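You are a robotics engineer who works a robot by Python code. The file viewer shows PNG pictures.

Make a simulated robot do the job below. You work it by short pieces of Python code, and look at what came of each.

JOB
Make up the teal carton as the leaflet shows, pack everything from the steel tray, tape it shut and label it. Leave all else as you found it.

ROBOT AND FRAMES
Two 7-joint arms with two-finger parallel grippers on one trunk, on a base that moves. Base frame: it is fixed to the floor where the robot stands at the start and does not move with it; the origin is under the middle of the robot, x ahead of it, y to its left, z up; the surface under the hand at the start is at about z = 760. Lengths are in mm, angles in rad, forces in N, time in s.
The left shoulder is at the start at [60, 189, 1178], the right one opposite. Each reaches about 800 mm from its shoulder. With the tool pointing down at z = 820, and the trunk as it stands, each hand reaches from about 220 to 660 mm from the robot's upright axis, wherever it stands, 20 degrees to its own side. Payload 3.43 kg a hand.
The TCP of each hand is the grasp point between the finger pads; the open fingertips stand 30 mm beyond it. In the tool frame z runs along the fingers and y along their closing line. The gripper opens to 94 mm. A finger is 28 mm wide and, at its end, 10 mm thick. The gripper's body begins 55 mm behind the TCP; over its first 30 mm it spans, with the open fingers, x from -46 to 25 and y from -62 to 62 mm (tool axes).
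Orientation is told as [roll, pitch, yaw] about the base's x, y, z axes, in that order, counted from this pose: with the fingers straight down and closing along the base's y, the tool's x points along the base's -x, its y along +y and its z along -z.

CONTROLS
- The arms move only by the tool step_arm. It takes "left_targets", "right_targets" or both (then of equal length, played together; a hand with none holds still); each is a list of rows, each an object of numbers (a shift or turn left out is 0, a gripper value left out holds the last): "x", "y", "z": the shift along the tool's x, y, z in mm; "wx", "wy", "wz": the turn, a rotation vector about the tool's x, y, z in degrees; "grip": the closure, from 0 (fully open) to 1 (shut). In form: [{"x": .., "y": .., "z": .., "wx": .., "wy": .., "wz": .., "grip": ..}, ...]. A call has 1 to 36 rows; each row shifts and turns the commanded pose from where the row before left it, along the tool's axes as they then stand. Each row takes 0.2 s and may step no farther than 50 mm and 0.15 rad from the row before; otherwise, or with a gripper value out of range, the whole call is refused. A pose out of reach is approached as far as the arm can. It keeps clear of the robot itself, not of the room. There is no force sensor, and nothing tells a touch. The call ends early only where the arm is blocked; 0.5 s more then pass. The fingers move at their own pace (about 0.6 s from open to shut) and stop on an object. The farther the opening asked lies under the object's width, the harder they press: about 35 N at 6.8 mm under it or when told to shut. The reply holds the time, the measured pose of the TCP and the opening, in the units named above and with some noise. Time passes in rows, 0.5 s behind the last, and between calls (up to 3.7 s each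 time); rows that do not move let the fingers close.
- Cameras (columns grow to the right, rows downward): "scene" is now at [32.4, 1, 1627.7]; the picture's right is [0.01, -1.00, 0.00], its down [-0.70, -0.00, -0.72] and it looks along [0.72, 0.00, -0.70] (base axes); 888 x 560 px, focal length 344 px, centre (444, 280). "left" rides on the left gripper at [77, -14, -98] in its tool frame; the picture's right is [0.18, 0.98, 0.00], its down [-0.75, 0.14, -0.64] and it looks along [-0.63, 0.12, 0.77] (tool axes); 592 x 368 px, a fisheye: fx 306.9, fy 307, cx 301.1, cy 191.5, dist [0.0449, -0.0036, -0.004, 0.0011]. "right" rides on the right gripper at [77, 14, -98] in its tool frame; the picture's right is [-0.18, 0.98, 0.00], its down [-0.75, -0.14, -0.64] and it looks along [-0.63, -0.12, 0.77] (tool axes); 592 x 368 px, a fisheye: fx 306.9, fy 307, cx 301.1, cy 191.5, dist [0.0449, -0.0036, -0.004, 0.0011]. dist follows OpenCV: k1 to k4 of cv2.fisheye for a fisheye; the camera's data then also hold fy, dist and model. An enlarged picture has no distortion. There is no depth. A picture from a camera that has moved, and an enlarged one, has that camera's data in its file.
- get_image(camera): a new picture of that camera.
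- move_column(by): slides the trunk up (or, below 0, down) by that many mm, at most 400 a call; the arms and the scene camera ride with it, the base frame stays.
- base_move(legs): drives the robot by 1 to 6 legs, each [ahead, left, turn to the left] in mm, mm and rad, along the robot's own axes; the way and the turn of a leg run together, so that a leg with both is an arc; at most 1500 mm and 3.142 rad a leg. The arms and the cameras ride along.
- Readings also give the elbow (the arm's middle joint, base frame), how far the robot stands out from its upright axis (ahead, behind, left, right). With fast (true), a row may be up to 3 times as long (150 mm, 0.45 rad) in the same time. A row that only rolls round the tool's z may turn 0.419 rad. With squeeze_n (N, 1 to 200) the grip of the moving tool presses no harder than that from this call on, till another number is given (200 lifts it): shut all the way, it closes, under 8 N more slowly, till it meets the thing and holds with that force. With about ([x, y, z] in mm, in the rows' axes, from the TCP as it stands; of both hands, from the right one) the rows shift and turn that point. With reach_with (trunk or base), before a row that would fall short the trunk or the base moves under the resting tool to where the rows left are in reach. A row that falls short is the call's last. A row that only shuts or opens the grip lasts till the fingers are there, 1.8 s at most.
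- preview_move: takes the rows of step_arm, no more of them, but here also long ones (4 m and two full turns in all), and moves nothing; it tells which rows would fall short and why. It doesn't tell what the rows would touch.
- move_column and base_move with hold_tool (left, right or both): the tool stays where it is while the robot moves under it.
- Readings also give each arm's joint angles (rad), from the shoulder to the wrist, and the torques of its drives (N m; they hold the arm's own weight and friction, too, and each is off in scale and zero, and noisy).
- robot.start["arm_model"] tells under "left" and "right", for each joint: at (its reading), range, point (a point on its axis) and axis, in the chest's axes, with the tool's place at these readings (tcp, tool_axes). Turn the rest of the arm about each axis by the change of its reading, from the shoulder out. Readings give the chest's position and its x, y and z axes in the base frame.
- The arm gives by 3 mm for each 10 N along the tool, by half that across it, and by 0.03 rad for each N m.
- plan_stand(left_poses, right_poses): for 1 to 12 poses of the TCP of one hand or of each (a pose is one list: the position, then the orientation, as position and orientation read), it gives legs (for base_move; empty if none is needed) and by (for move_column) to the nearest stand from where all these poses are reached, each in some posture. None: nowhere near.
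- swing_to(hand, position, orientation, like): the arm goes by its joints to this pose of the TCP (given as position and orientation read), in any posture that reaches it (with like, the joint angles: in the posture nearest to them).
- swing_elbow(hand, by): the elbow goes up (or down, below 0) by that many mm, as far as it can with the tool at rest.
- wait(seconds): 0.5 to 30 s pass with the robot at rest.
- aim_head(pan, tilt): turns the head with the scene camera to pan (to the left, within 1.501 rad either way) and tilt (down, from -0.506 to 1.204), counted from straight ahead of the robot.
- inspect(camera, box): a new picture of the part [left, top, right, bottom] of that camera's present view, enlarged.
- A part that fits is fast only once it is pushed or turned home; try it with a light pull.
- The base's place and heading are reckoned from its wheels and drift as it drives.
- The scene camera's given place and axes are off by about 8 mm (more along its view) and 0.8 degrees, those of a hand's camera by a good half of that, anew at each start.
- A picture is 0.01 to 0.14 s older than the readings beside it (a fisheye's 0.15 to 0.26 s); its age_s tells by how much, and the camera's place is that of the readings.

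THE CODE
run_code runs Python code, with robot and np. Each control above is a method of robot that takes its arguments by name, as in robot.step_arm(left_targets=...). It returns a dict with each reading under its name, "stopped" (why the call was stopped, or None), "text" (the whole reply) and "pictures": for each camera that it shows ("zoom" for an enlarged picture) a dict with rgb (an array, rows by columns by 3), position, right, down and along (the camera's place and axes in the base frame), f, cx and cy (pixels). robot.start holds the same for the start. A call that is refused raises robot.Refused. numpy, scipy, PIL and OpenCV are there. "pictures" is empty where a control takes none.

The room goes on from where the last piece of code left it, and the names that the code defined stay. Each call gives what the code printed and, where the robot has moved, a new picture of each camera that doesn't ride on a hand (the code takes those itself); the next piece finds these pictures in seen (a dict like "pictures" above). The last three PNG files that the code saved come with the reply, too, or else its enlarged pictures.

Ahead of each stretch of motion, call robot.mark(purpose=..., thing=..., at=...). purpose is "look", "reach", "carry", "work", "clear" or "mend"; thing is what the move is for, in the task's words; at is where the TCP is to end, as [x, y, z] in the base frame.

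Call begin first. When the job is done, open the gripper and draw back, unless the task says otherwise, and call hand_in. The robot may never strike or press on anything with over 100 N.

Request:
begin()

```text
The code runs in /workdir/runs/start0.
t: 0.0
left_position: [485.4, 264.6, 955.3]
left_orientation: [0.001, 0.001, 0.003]
left_grip_width: 93.8
left_joint angles: [0.176, 0.653, 0.321, 1.557, 0.0, 0.611, -0.176]
left_joint torques: [-0.41, -14.71, -8.5, -3.48, 0.05, -0.08, 0.04]
left_elbow: [303.2, 232.4, 1364.0]
right_position: [308.1, -164.8, 943.6]
right_orientation: [-0.001, 0.001, 0.0]
right_grip_width: 94.1
right_joint angles: [-0.094, 0.279, 0.532, 2.217, 0.0, 0.112, 0.094]
right_joint torques: [-0.65, -7.41, -6.53, -1.58, 0.06, 0.07, -0.04]
right_elbow: [243.1, -170.2, 1415.3]
trunk travel left (down, up): [-750.0, 240.0]
robot x, y, heading: [3.4, -0.1, -0.0]
stands out: [534.0, 230.0, 327.0, 260.0]
chest position: [2.2, 0.6, 1177.1]
chest axes: [[1.0, 0.0, -0.0017], [0.0, 1.0, -0.0003], [0.0017, 0.0003, 1.0]]
head pan, tilt: [0.005, 0.768]
at 0 s; pictures: scene
```

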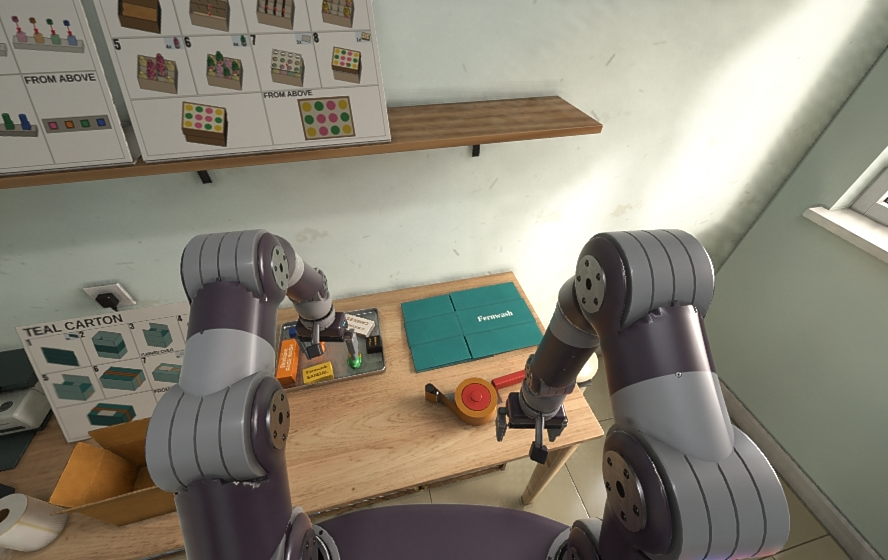

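```python
import json
from PIL import Image
print(robot.start.keys())
print(robot.start['arm_model'])
print({k:v for k,v in robot.start['pictures']['scene'].items() if k!='rgb'})
r=robot.inspect(camera='scene', box=[10,290,230,450])
Image.fromarray(r['pictures']['zoom']['rgb']).save('a.png')
print(r['text'])
r=robot.inspect(camera='scene', box=[380,260,620,440])
Image.fromarray(r['pictures']['zoom']['rgb']).save('b.png')
r=robot.inspect(camera='scene', box=[260,290,400,400])
Image.fromarray(r['pictures']['zoom']['rgb']).save('c.png')
```

```text
dict_keys(['stopped', 'text', 't', 'left_position', 'left_orientation', 'left_grip_width', 'left_joint angles', 'left_joint torques', 'left_elbow', 'right_position', 'right_orientation', 'right_grip_width', 'right_joint angles', 'right_joint torques', 'right_elbow', 'trunk travel left (down, up)', 'robot x, y, heading', 'stands out', 'chest position', 'chest axes', 'head pan, tilt', 'pictures', 'arm_model'])
{'left': {'at': [0.1761, 0.6524, 0.32132, 1.55701, 0.00017, 0.61017, -0.17628], 'range': [[-2.25147, 2.25147], [-0.31416, 2.70526], [-0.45379, 1.65806], [0.03491, 2.56563], [-2.86234, 2.86234], [-2.00713, 0.95993], [-3.00197, 3.00197]], 'point': [[58.2, 188.5, -99.4], [58.0, 188.5, 0.6], [152.7, 205.3, 126.9], [301.1, 231.7, 187.7], [378.0, 245.4, 136.8], [482.1, 263.9, -13.7], [482.3, 264.0, -83.7]], 'axis': [[-0.0017, -0.0003, 1.0], [-0.1752, 0.9845, 0.0], [-0.1752, 0.9845, 0.0], [-0.1752, 0.9845, 0.0], [-0.566, -0.1007, 0.8182], [-0.1754, 0.9845, -0.0001], [-0.0023, -0.0003, 1.0]], 'slides': [False, False, False, False, False, False, False], 'tcp': [482.6, 264.0, -218.7], 'tool_axes': [[-1.0, 0.0, -0.0023], [0.0, 1.0, 0.0003], [0.0023, 0.0003, -1.0]]}, 'right': {'at': [-0.09425, 0.2796, 0.53302, 2.21639, -0.00052, 0.11222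, 0.09477], 'range': [[-2.25147, 2.25147], [-0.31416, 2.70526], [-0.45379, 1.65806], [0.03491, 2.56563], [-2.86234, 2.86234], [-2.00713, 0.95993], [-3.00197, 3.00197]], 'point': [[58.2, -189.2, -99.6], [58.0, -189.2, 0.4], [101.4, -185.1, 153.1], [239.7, -172.1, 237.3], [283.9, -167.9, 155.3], [304.8, -165.9, -27.4], [304.9, -165.9, -97.4]], 'axis': [[0.0017, 0.0003, -1.0], [-0.0941, 0.9956, 0.0002], [-0.0941, 0.9956, 0.0002], [-0.0941, 0.9956, 0.0002], [0.1136, 0.0109, -0.9935], [-0.0946, 0.9955, 0.0001], [0.0022, 0.0003, -1.0]], 'slides': [False, False, False, False, False, False, False], 'tcp': [305.2, -165.8, -232.4], 'tool_axes': [[-1.0, 0.0, -0.0022], [0.0, 1.0, 0.0003], [0.0022, 0.0003, -1.0]]}}
{'position': array([3.2400e+01, 1.0000e+00, 1.6277e+03]), 'right': array([ 5.6e-03, -1.0e+00,  3.0e-04]), 'down': array([-0.6954, -0.0041, -0.7186]), 'along': array([ 0.7186,  0.0038, -0.6955]), 'f': 343.5, 'cx': 444.0, 'cy': 280.0, 'age_s': 0.018}
3.50 times; it has an f, cx and cy of its own
at 0 s; pictures: a.png, b.png, c.png
```

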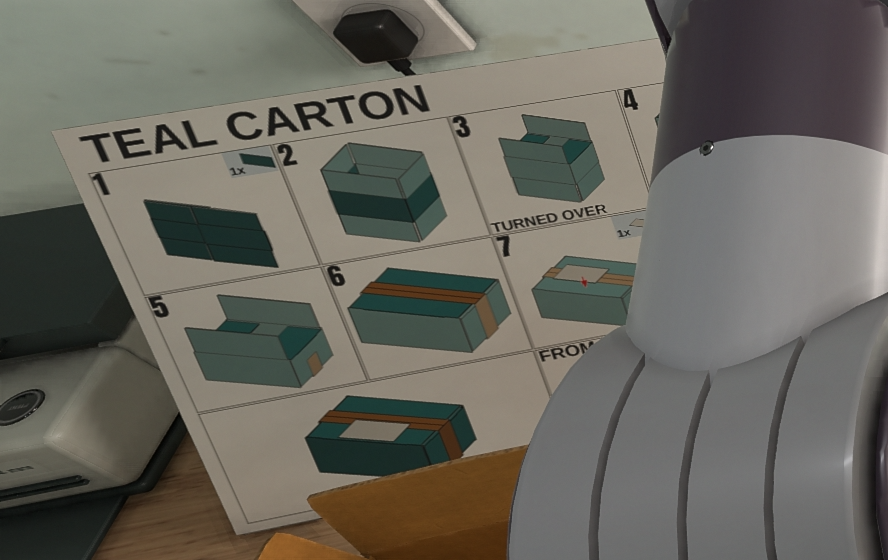

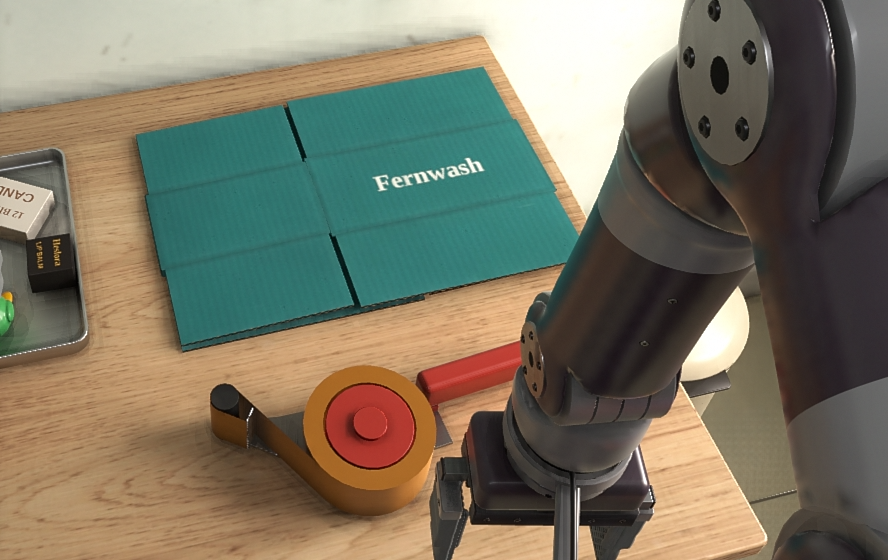

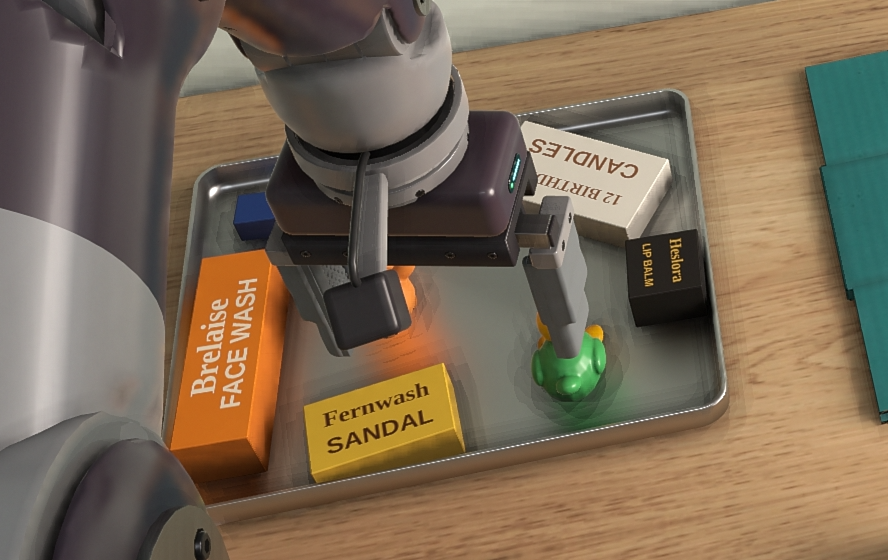

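```python
for c in ['left','right']:
    r=robot.get_image(camera=c)
    p=r['pictures'][c]
    print({k:v for k,v in p.items() if k!='rgb'})
    Image.fromarray(p['rgb']).resize((1184,736),Image.LANCZOS).save(c+'.png')
r=robot.inspect(camera='scene', box=[0,330,300,560])
Image.fromarray(r['pictures']['zoom']['rgb']).save('c.png')
```

```text
{'position': array([ 408.2,  249.8, 1053.9]), 'right': array([-1.836e-01,  9.830e-01, -5.000e-04]), 'down': array([0.7551, 0.1413, 0.6403]), 'along': array([ 0.6294,  0.1172, -0.7682]), 'f': 306.9, 'cx': 301.1, 'cy': 191.5, 'fy': 307.0, 'dist': array([ 0.0449, -0.0036, -0.004 ,  0.0011]), 'model': 'fisheye', 'age_s': 0.179}
{'position': array([ 233.6, -150.4, 1042.4]), 'right': array([0.185 , 0.9827, 0.001 ]), 'down': array([ 0.7546, -0.1426,  0.6405]), 'along': array([ 0.6295, -0.1177, -0.768 ]), 'f': 306.9, 'cx': 301.1, 'cy': 191.5, 'fy': 307.0, 'dist': array([ 0.0449, -0.0036, -0.004 ,  0.0011]), 'model': 'fisheye', 'age_s': 0.249}
at 0 s; pictures: left.png, right.png, c.png
```

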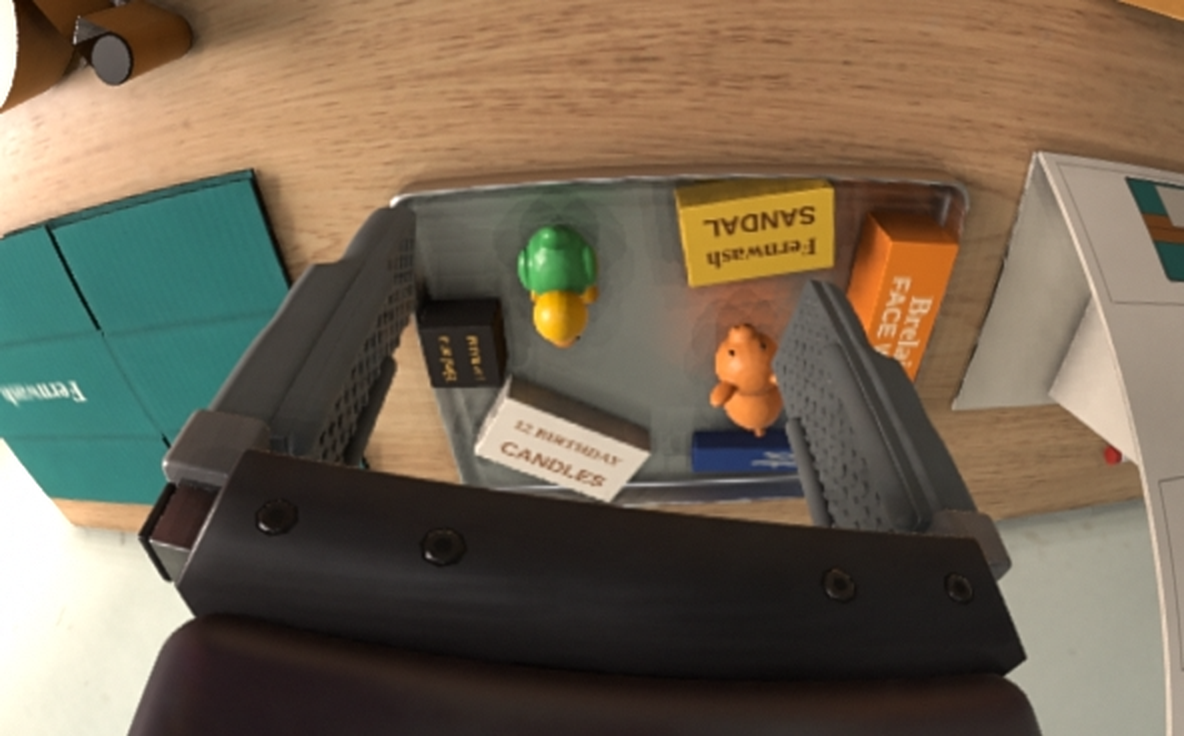

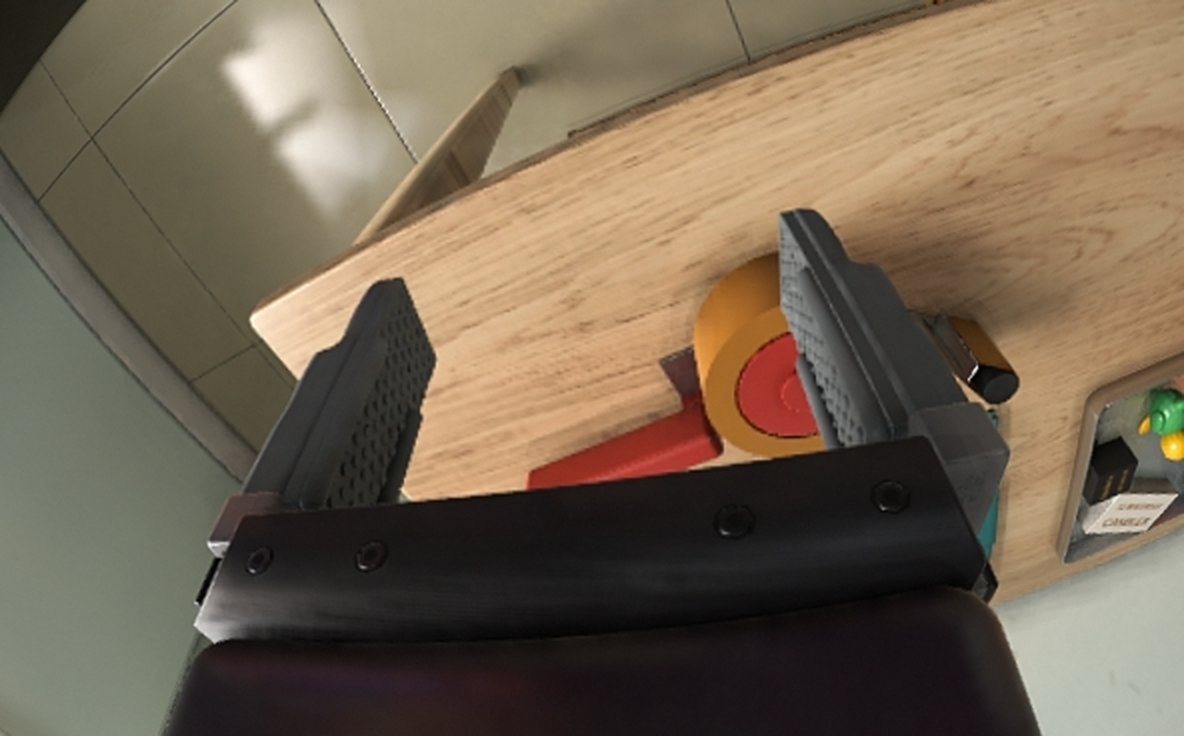

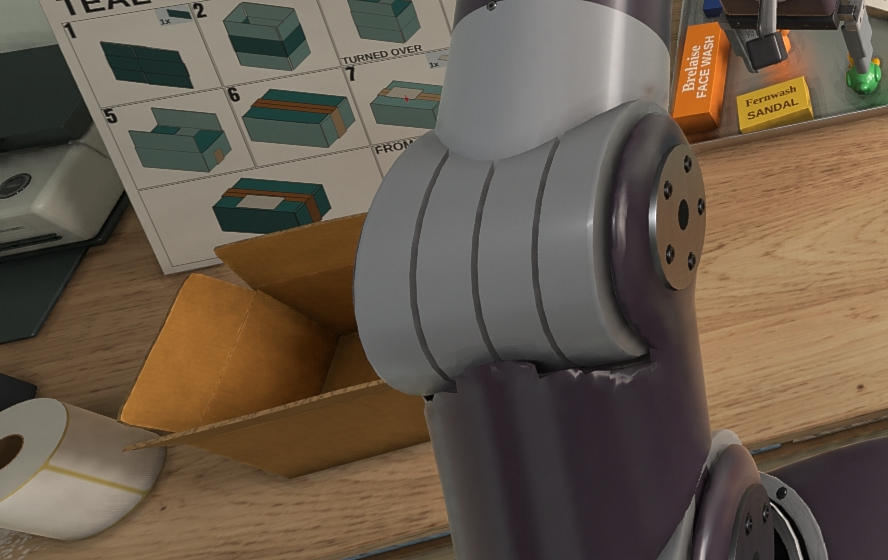

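```python
r=robot.inspect(camera='scene', box=[530,320,630,420])
Image.fromarray(r['pictures']['zoom']['rgb']).save('a.png')
r=robot.inspect(camera='scene', box=[30,315,130,380])
Image.fromarray(r['pictures']['zoom']['rgb']).save('b.png')
r=robot.inspect(camera='scene', box=[80,350,190,430])
Image.fromarray(r['pictures']['zoom']['rgb']).save('c.png')
print(r['text'])
```

```text
7.00 times; it has an f, cx and cy of its own
at 0 s; pictures: a.png, b.png, c.png
```

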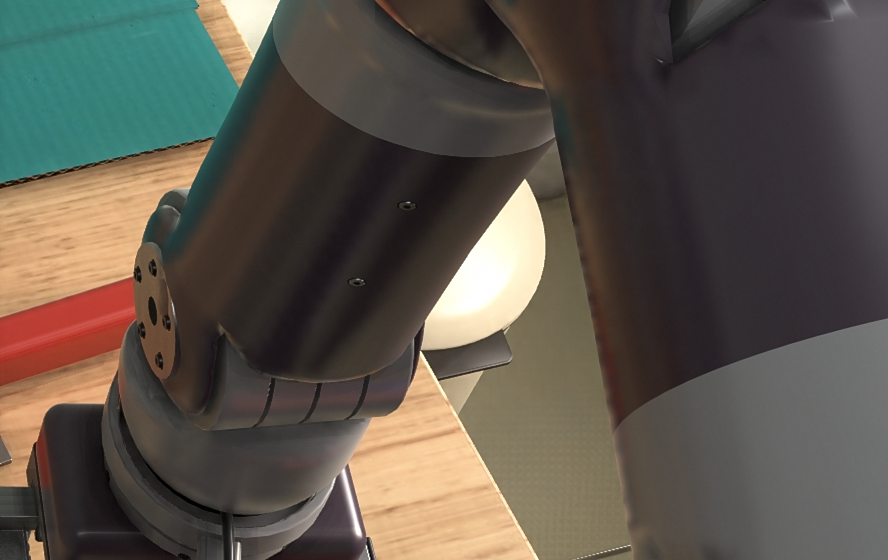

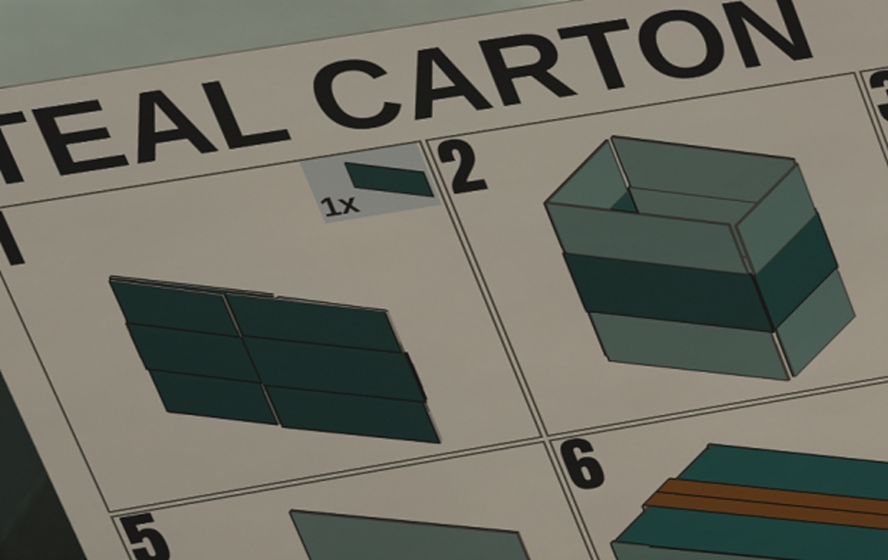

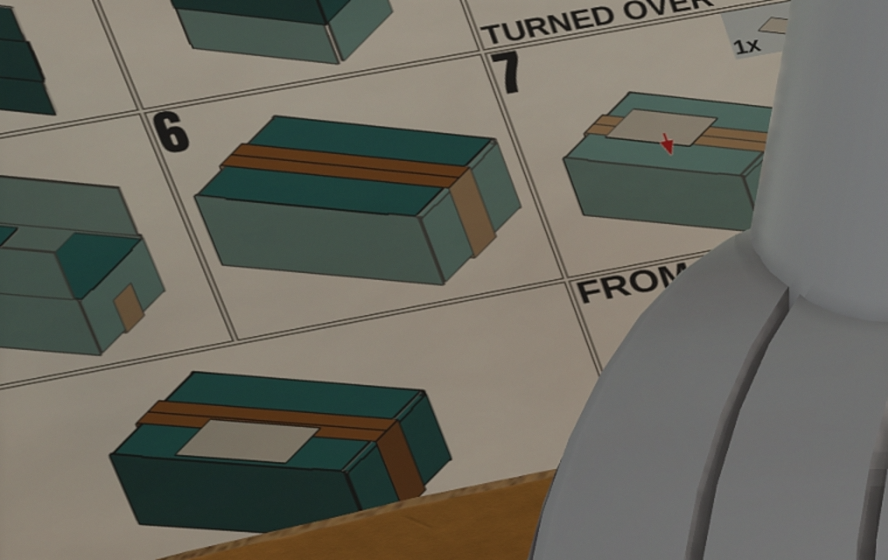

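```python
import cv2, pickle, time
from scipy.spatial.transform import Rotation as Rot
np.set_printoptions(precision=1, suppress=True, linewidth=150)
def ray(p,u,v):
    if p.get('model')=='fisheye':
        K=np.array([[p['f'],0,p['cx']],[0,p['fy'],p['cy']],[0,0,1.]])
        x=(u-p['cx'])/p['f']; y=(v-p['cy'])/p['fy']; td=np.hypot(x,y); th=td; k=p['dist']
        for i in range(30):
            th=th-(th*(1+k[0]*th**2+k[1]*th**4+k[2]*th**6+k[3]*th**8)-td)/(1+3*k[0]*th**2+5*k[1]*th**4+7*k[2]*th**6+9*k[3]*th**8)
        s=np.sin(th)/max(td,1e-9)
        d=np.cos(th)*p['along']+s*(x*p['right']+y*p['down'])
    else:
        d=p['along']+(u-p['cx'])/p['f']*p['right']+(v-p['cy'])/p.get('fy',p['f'])*p['down']
    return d/np.linalg.norm(d)
def hit(p,u,v,z=760.):
    d=ray(p,u,v); o=np.array(p['position'],float)
    return o+d*(z-o[2])/d[2]
def proj(p,X):
    X=np.array(X,float)-p['position']; x,y,z=X@p['right'],X@p['down'],X@p['along']
    if p.get('model')=='fisheye':
        r=np.hypot(x,y); th=np.arctan2(r,z); k=p['dist']; td=th*(1+k[0]*th**2+k[1]*th**4+k[2]*th**6+k[3]*th**8)
        return np.array([p['cx']+p['f']*td*x/max(r,1e-9),p['cy']+p['fy']*td*y/max(r,1e-9)])
    return np.array([p['cx']+p['f']*x/z,p['cy']+p.get('fy',p['f'])*y/z])
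def tri(obs):
    A=np.zeros((3,3));b=np.zeros(3)
    for p,u,v in obs:
        d=ray(p,u,v);M=np.eye(3)-np.outer(d,d);A+=M;b+=M@p['position']
    X=np.linalg.solve(A,b)
    return X,[round(float(np.linalg.norm(np.cross(X-p['position'],ray(p,u,v)))),1) for p,u,v in obs]
P={}
def zoom(cam,box,name):
    r=robot.inspect(camera=cam,box=[int(b) for b in box]); p=r['pictures']['zoom']; P[name]=p
    Image.fromarray(p['rgb']).save(name+'.png'); return p
def snap(cam,name,scale=None):
    r=robot.get_image(camera=cam); p=r['pictures'][cam]; P[name]=p
    im=Image.fromarray(p['rgb'])
    if scale is None: scale=1 if cam=='scene' else 2
    if scale!=1: im=im.resize((im.width*scale,im.height*scale),Image.LANCZOS)
    im.save(name+'.png'); return p
P['s0']=robot.start['pictures']['scene']
for n,(u,v) in dict(c1=(402,304),c2=(511,279),c3=(540,344),c4=(429,358),tfar=(512,272),tnear=(605,435),tl=(290,515)).items(): print(n,hit(P['s0'],u,v))
snap('left','l0');snap('right','r0')
zoom('scene',[415,365,515,430],'g0')
zoom('scene',[395,275,555,375],'c0')
zoom('left',[480,40,592,300],'lz')
```

```text
c1 [811.2 147.4 760. ]
c2 [ 935.6 -238.3  760. ]
c3 [ 650.3 -288.2  760. ]
c4 [598.7  48.  760. ]
tfar [ 973.2 -247.1  760. ]
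tnear [ 379.1 -396.2  760. ]
tl [208.1 329.4 760. ]
at 0 s; pictures: g0.png, c0.png, lz.png
```

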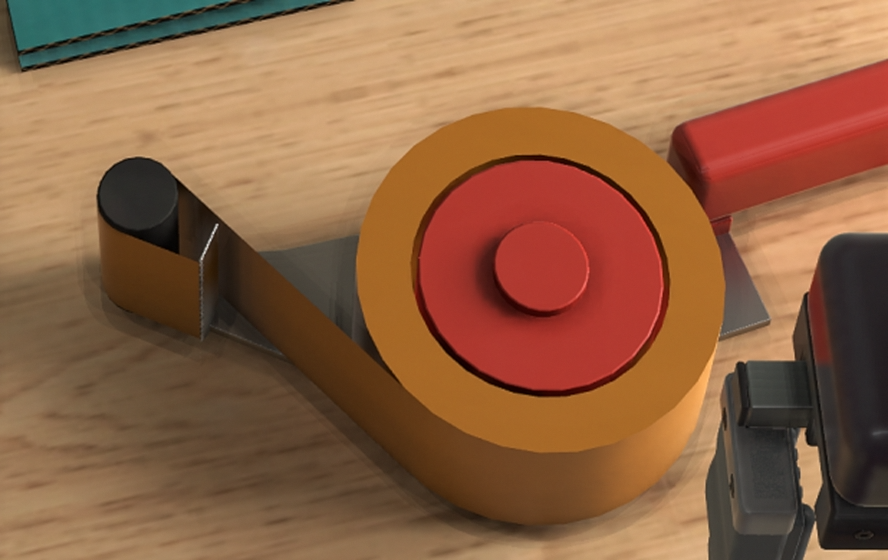

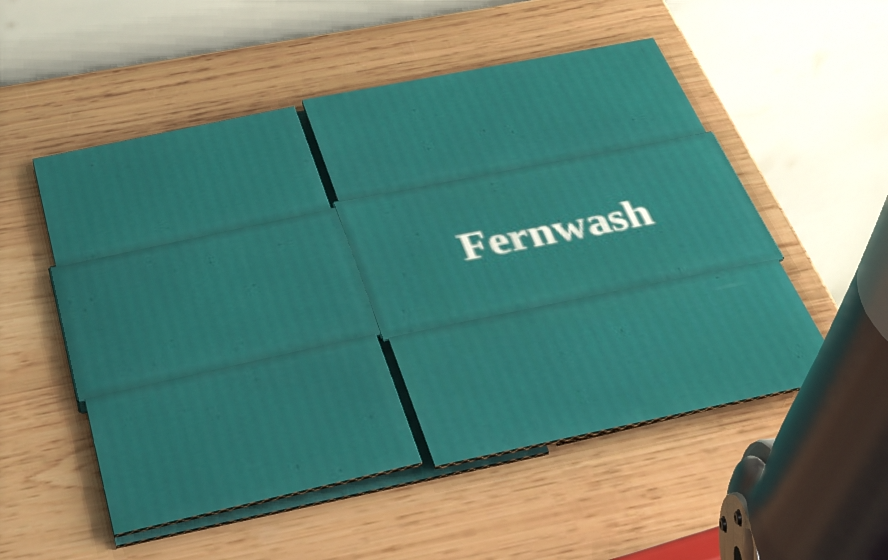

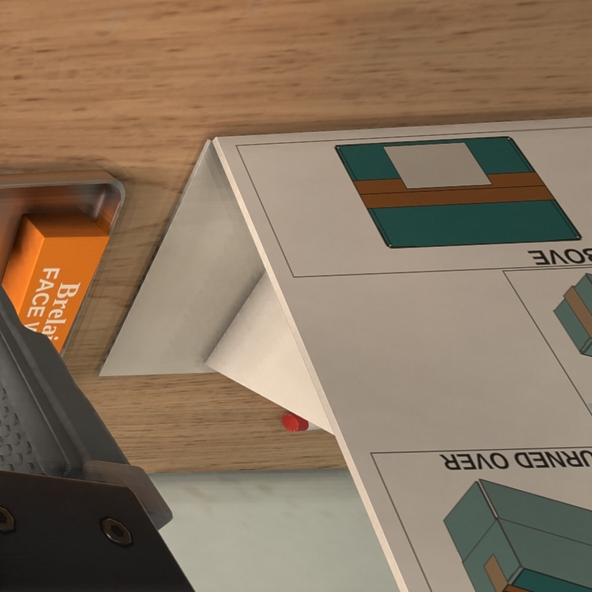

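```python
p=zoom('left',[500,200,592,368],'a'); Image.fromarray(p['rgb']).rotate(180).save('a.png')
p=zoom('left',[540,70,592,190],'b'); Image.fromarray(p['rgb']).rotate(180).save('b.png')
p=zoom('scene',[130,305,190,365],'c')
```

```text
at 0 s; pictures: a.png, b.png, c.png
```

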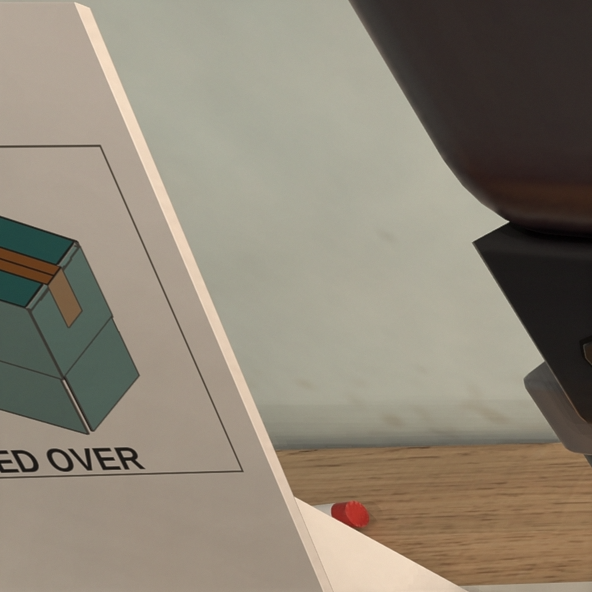

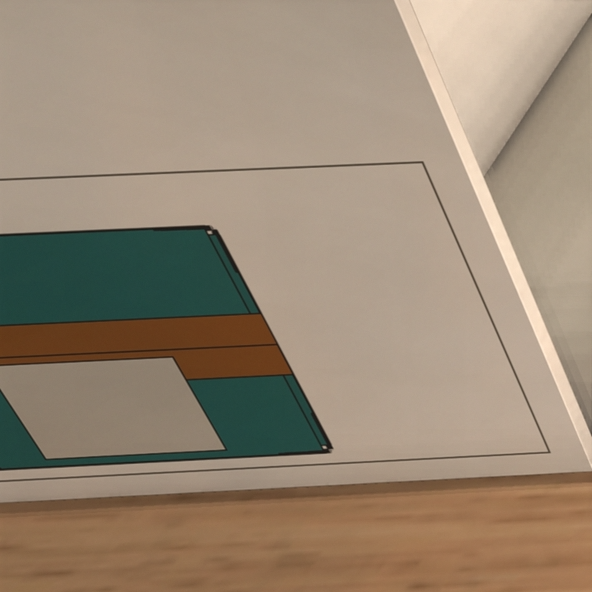

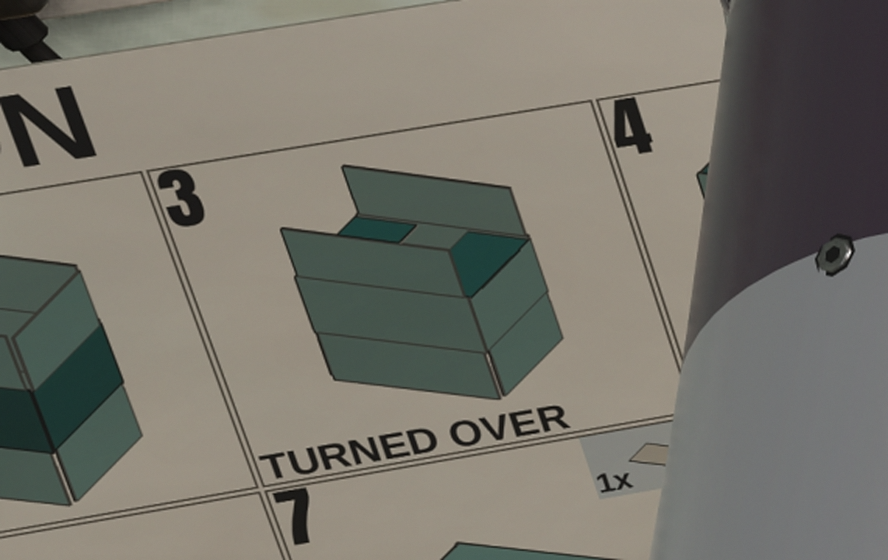

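```python
robot.mark(purpose='look',thing='label')
r=robot.aim_head(pan=0.9,tilt=0.75)
print(r['text'])
```

```text
t: 1.6
left_position: [485.4, 264.9, 955.3]
left_orientation: [0.001, 0.001, 0.003]
left_grip_width: 93.8
left_joint angles: [0.176, 0.653, 0.321, 1.555, 0.0, 0.613, -0.176]
left_joint torques: [-0.59, -14.96, -8.55, -3.54, 0.06, -0.08, 0.04]
left_elbow: [303.2, 232.4, 1364.0]
right_position: [308.1, -164.5, 943.9]
right_orientation: [-0.001, 0.001, 0.0]
right_grip_width: 94.1
right_joint angles: [-0.096, 0.279, 0.532, 2.217, -0.002, 0.115, 0.098]
right_joint torques: [-0.57, -7.32, -6.53, -1.68, 0.04, 0.05, 0.02]
right_elbow: [244.8, -171.5, 1414.1]
trunk travel left (down, up): [-750.0, 240.0]
robot x, y, heading: [3.4, -0.1, -0.0]
stands out: [534.0, 230.0, 327.0, 260.0]
chest position: [2.2, 0.6, 1177.1]
chest axes: [[1.0, 0.0, -0.0017], [0.0, 1.0, -0.0003], [0.0017, 0.0003, 1.0]]
head pan, tilt: [0.901, 0.752]
at 2 s; pictures: scene
```

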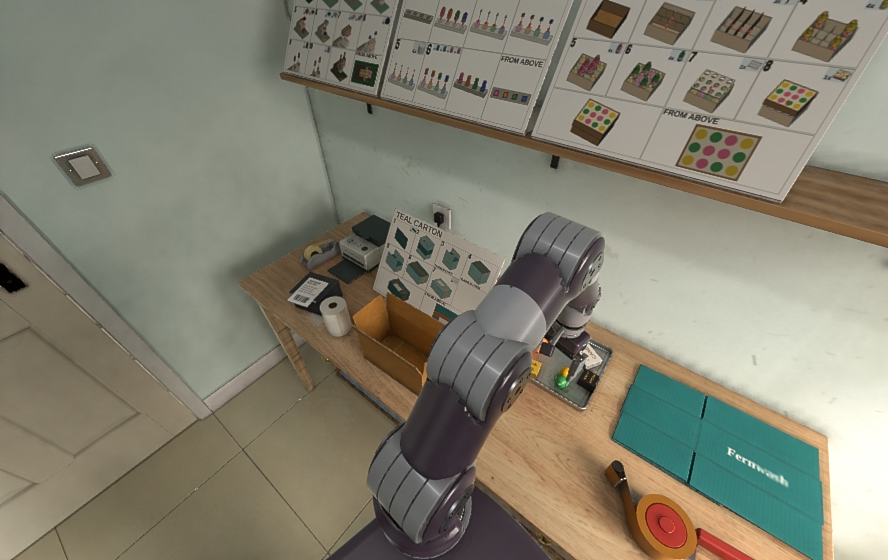

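```python
P['s1']=seen['scene']
zoom('scene',[270,205,410,345],'a')
zoom('scene',[275,262,355,325],'b')
zoom('scene',[370,205,510,330],'c')
print(hit(P['s1'],305,292,800),hit(P['s1'],240,285), hit(P['s1'],364,212))
```

```text
[ 141. 1013.  800.] [ -23.7 1241.   760. ] [ 571.6 1398.1  760. ]
at 2 s; pictures: a.png, b.png, c.png
```

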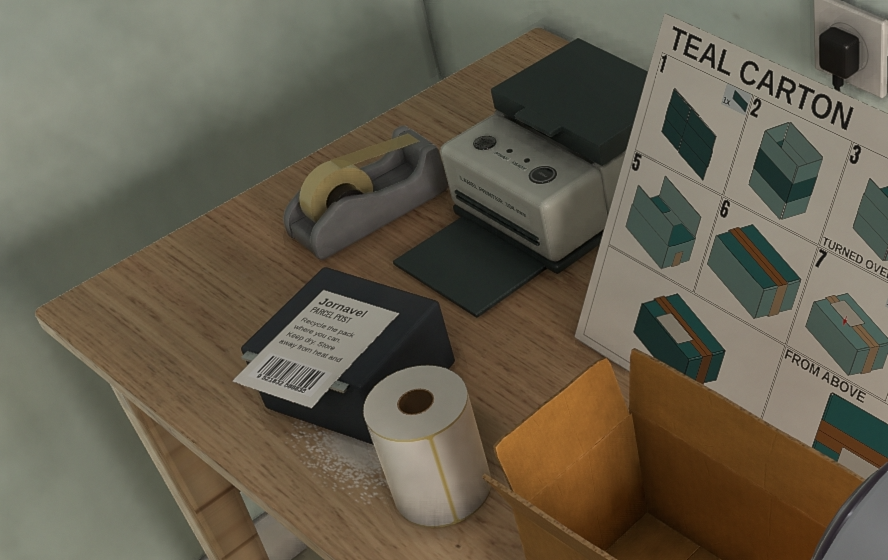

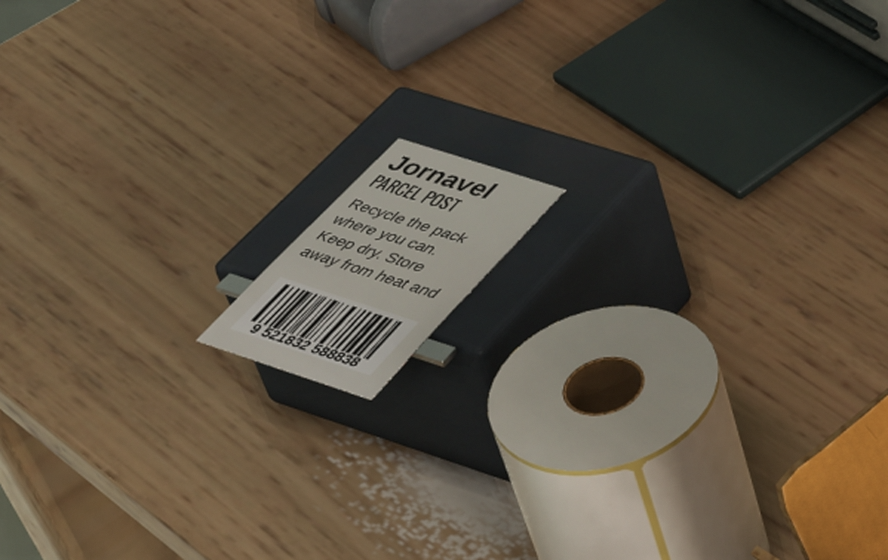

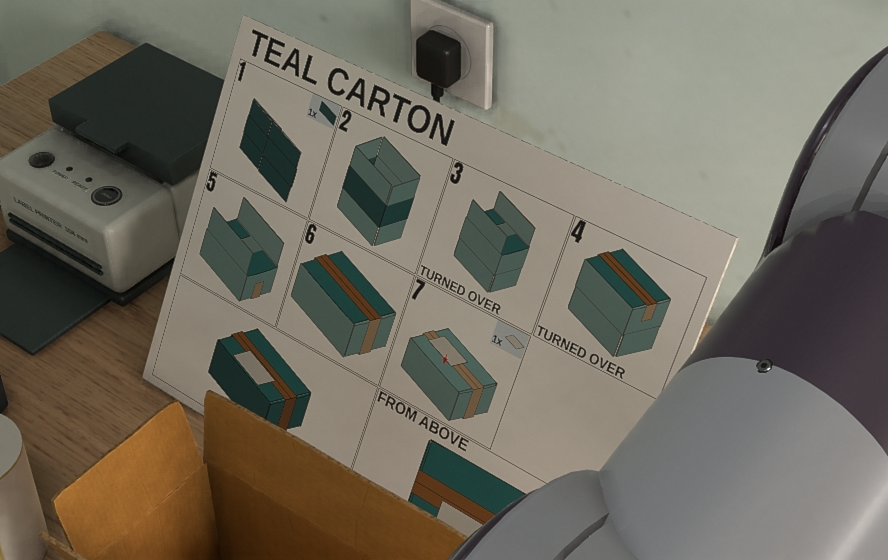

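```python
T0=hit(P['s0'],605,435)[:2]; T1=hit(P['s1'],240,285)[:2]
eb=(T1-T0)/np.linalg.norm(T1-T0); ea=np.array([eb[1],-eb[0]]); TH=np.arctan2(ea[1],ea[0]); print('T0',T0,'heading',round(TH,3),np.linalg.norm(T1-T0))
def ab(X): X=np.array(X,float); return np.array([(X[:2]-T0)@ea,(X[:2]-T0)@eb,X[2]])
def xy(A): return np.array([*(T0+A[0]*ea+A[1]*eb),A[2]])
c0=P['c0']
for n,(u,v,z) in dict(farL=(33,159,768),farSlotL=(296,107,772),farSlotR=(303,100,772),farR=(655,39,768),wallL_far=(50,267,768),wallL_near=(80,404,768),wallR_far=(711,132,768),wallR_near=(784,260,768),mid_far=(335,205,772),mid_near=(383,338,772),nearL_top=(114,534,768),nearL_bot=(116,547,760),nearSlotL=(422,464,772),nearSlotR=(434,467,772),botSlot=(549,456,760)).items():
    print(n,ab(hit(c0,u,v,z)))
g0=P['g0']
for n,(u,v,z) in dict(roller=(138,195,815),rollc=(540,279,815),rollL=(357,270,815),rollR=(725,285,815),blade_tip=(201,262,815),blade_base=(217,225,815),blade_tip_bot=(202,338,762),handle0=(690,150,803),handle1=(888,85,803),plate=(769,322,762)).items():
    print(n,ab(hit(g0,u,v,z)))
print('tfar',ab(hit(P['s0'],512,272)),'robot',ab([3.4,0,0]))
for z in [1150,1200,1250,1300,1350]:
    print(z,ab(hit(P['s0'],558,96,z)),ab(hit(P['s0'],602,125,z)))
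zoom('scene',[320,350,460,450],'a')
zoom('scene',[600,400,740,500],'b')
```

```text
T0 [ 379.1 -396.2] heading 0.241 1686.015806596754
farL [546.5 428.  768. ]
farSlotL [547.8 263.4 772. ]
farSlotR [552.7 257.7 772. ]
farR [556.3  22.4 768. ]
wallL_far [461.4 430.6 768. ]
wallL_near [364.2 429.2 768. ]
wallR_far [471.5  19.5 768. ]
wallR_near [367.7  18.2 768. ]
mid_far [465.1 260.3 772. ]
mid_near [365.5 259.3 772. ]
nearL_top [281.9 425.3 768. ]
nearL_bot [279.1 425.2 760. ]
nearSlotL [282.6 261.7 772. ]
nearSlotR [279.4 256.2 772. ]
botSlot [279.  191.7 760. ]
roller [196.6 401.4 815. ]
rollc [143.1 292.7 815. ]
rollL [158.3 344.  815. ]
rollR [128.8 240.9 815. ]
blade_tip [171.4 387.8 815. ]
blade_base [181.7 380.6 815. ]
blade_tip_bot [174.  387.7 762. ]
handle0 [178.3 232.9 803. ]
handle1 [185.  165.4 803. ]
plate [138.4 217.  762. ]
tfar [612.5   2.8 760. ] robot [-270.2  474.5    0. ]
1150 [1271.4 -420.1 1150. ] [ 912.2 -417.7 1150. ]
1200 [1113.  -327.1 1200. ] [ 791.4 -324.9 1200. ]
1250 [ 954.6 -234.1 1250. ] [ 670.6 -232.1 1250. ]
1300 [ 796.2 -141.1 1300. ] [ 549.8 -139.4 1300. ]
1350 [ 637.8  -48.1 1350. ] [ 429.   -46.6 1350. ]
at 2 s; pictures: a.png, b.png
```

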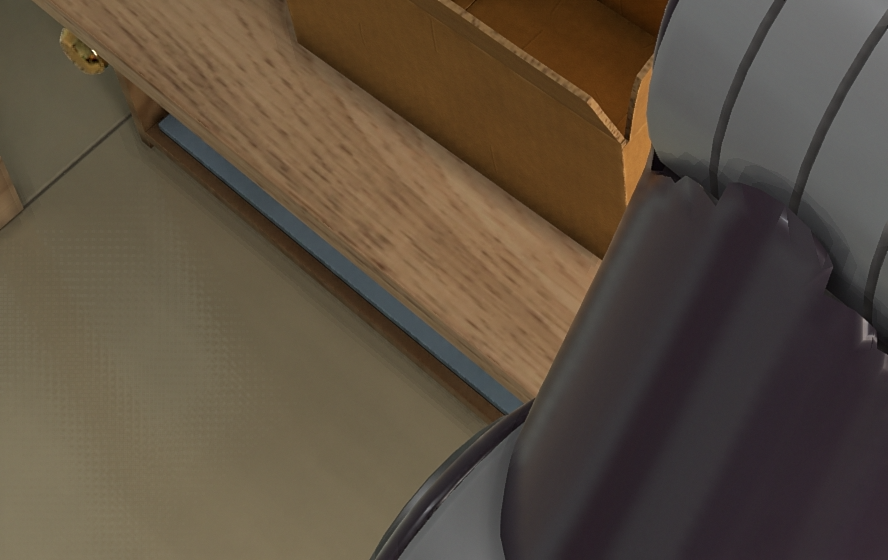

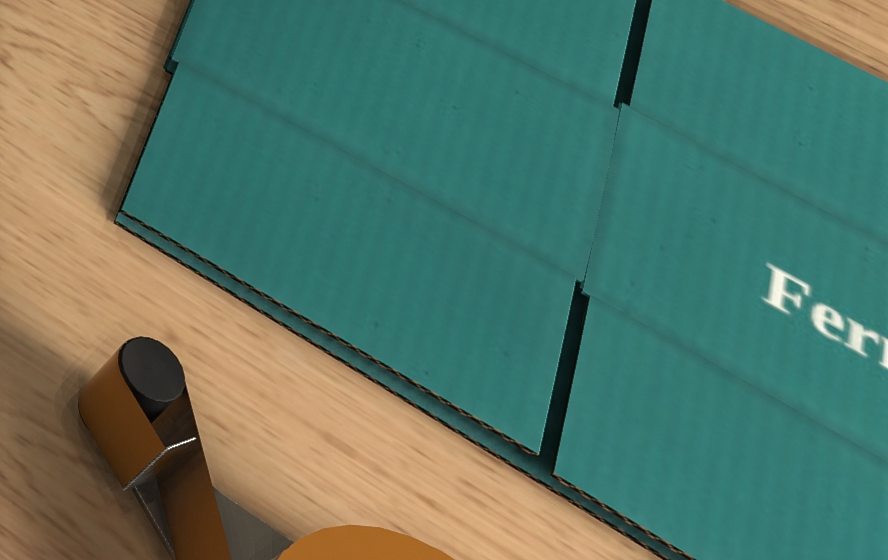

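```python
zoom('scene',[608,425,668,470],'a')
zoom('scene',[665,455,745,525],'b')
zoom('left',[0,70,150,200],'c')
```

```text
at 2 s; pictures: a.png, b.png, c.png
```

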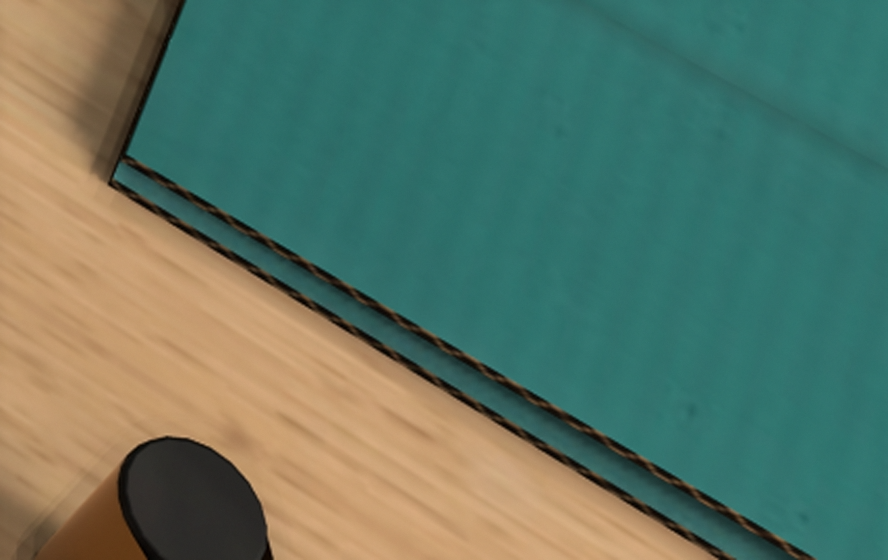

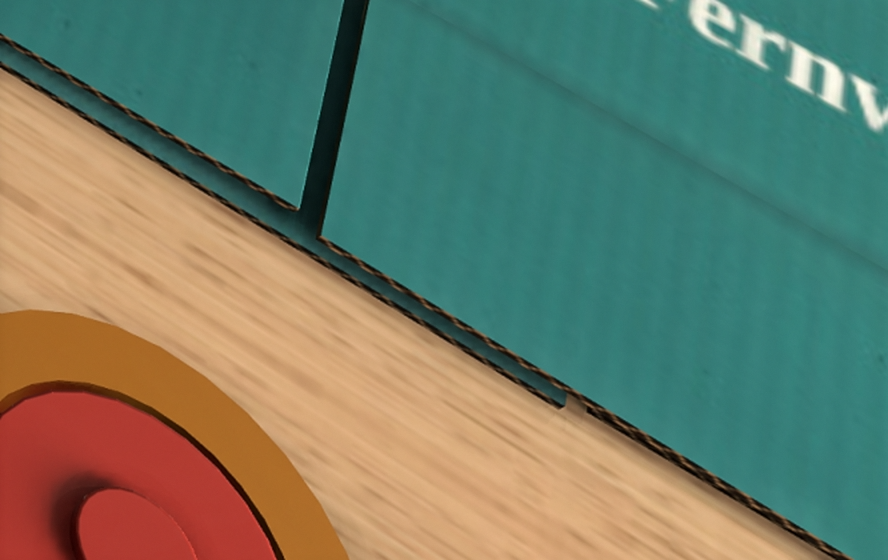

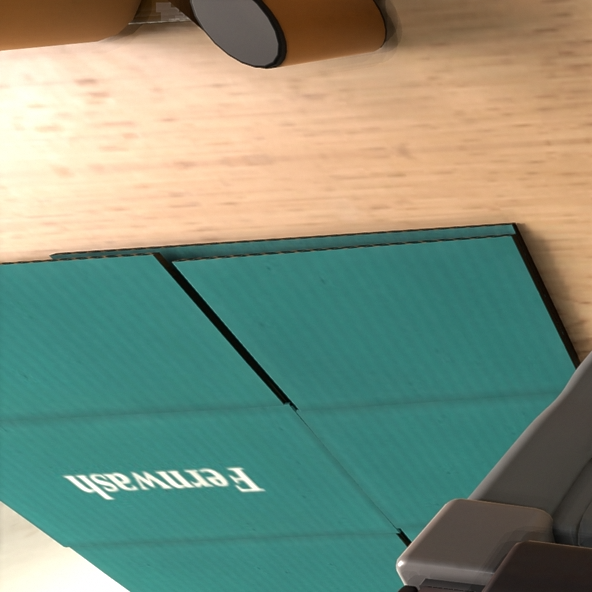

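```python
R0=np.diag([-1.,1,-1])
def Rof(o): return Rot.from_euler('xyz',o).as_matrix()@R0
def oof(R): return Rot.from_matrix(R@R0).as_euler('xyz')
def Rz(t): return Rot.from_euler('z',t).as_matrix()
LAST={}
def upd(r):
    for k,v in r.items():
        if k not in('pictures','text'): LAST[k]=v
    return r
upd(robot.start)
def meas(h): return np.array(LAST[h+'_position'],float),Rof(LAST[h+'_orientation'])
CMD={h:meas(h) for h in('left','right')}
GRIP={'left':0.,'right':0.}
ALL=[]   # every picture with the readings beside it
def keep(p,cam,name):
    p['cam']=cam; p['name']=name; p['epoch']=EPOCH; p['read']=dict(LAST); P[name]=p; ALL.append(p); return p
EPOCH=0
keep(P['s0'],'scene','s0');keep(P['s1'],'scene','s1');keep(P['l0'],'left','l0');keep(P['r0'],'right','r0')
robot.mark(purpose='look',thing='teal carton')
r=upd(robot.aim_head(pan=-0.25,tilt=0.9)); keep(r['pictures']['scene'],'scene','s2')
print(LAST['left_position'],LAST['left_orientation'],type(LAST['left_position']))
r=robot.get_image(camera='left'); print(r.keys(), r['text'])
```

```text
Traceback (most recent call last):
  File "code10", line 21, in <module>
    r=upd(robot.aim_head(pan=-0.25,tilt=0.9)); keep(r['pictures']['scene'],'scene','s2')
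                                                    ~~~~~~~~~~~~~^^^^^^^^^
KeyError: 'scene'
at 3 s; pictures: scene
```

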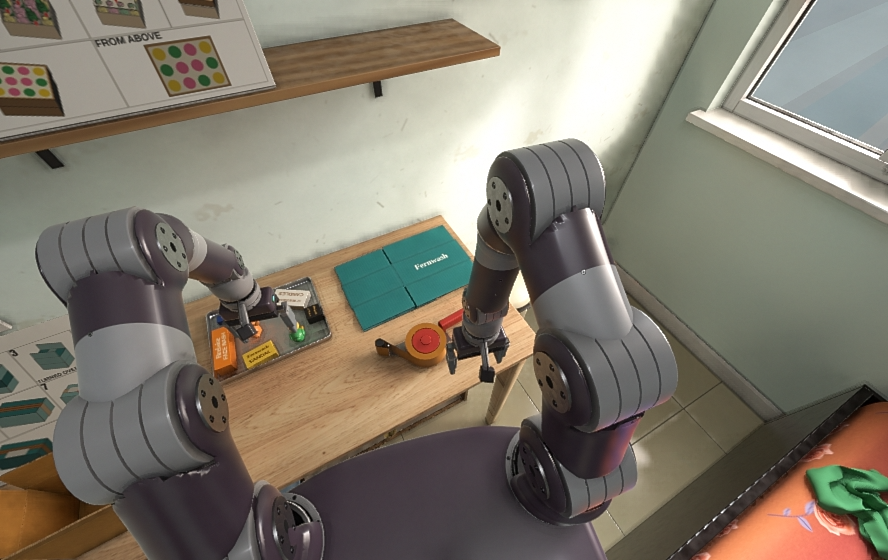

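```python
keep(seen['scene'],'scene','s2')
def zoom(cam,box,name):
    r=robot.inspect(camera=cam,box=[int(b) for b in box]); p=r['pictures']['zoom']; keep(p,cam,name); p['zoom']=True
    Image.fromarray(p['rgb']).save(name+'.png'); return p
def snap(cam,name,scale=None,save=True):
    r=robot.get_image(camera=cam); p=r['pictures'][cam]; keep(p,cam,name)
    im=Image.fromarray(p['rgb'])
    if scale is None: scale=1 if cam=='scene' else 2
    if scale!=1: im=im.resize((im.width*scale,im.height*scale),Image.LANCZOS)
    if save: im.save(name+'.png')
    return p
s=P['s2']
for n,(u,v) in dict(bedfloor1=(765,425),bedfloor2=(635,535),leg=(492,424),skirt=(780,415),skirt2=(620,280),bench=(465,400)).items(): print(n,ab(hit(s,u,v,0)))
for z in (400,600,800,900): print(z,ab(hit(s,868,387,z)),ab(hit(s,680,558,z)),ab(hit(s,525,305,z)))
print(ab(hit(s,535,333)),ab(hit(s,441,215)))
zoom('scene',[370,260,570,450],'a')
r=robot.get_image(camera='left'); print(r.keys(), r['text'])
print(robot.plan_stand(right_poses=[[*xy([250,-65,775]),0,-1.3,TH]]))
```

```text
bedfloor1 [ -547.9 -1032.      0. ]
bedfloor2 [-557.6 -208.3    0. ]
leg [35.1 48.2  0. ]
skirt [ -553.7 -1135.5     0. ]
skirt2 [  367.3 -1080.5     0. ]
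bench [185.6 100.9   0. ]
400 [ -571.9 -1123.1   400. ] [-578.2 -115.   400. ] [ 304.6 -242.3  400. ]
600 [-520.1 -864.3  600. ] [-525.3  -21.9  600. ] [ 212.3 -128.3  600. ]
800 [-468.2 -605.4  800. ] [-472.5   71.2  800. ] [120.  -14.3 800. ]
900 [-442.3 -476.   900. ] [-446.   117.7  900. ] [ 73.8  42.7 900. ]
[ 47.6  -4.8 760. ] [614.3  -3.5 760. ]
dict_keys(['stopped', 'text', 'taken', 'pictures']) taken
{'stopped': None, 'text': 'legs: [[75.0, 0.0, 0.0]]\nby: -100.0', 'legs': [[75.0, 0.0, 0.0]], 'by': -100.0, 'pictures': {}}
at 3 s; pictures: scene, a.png
```

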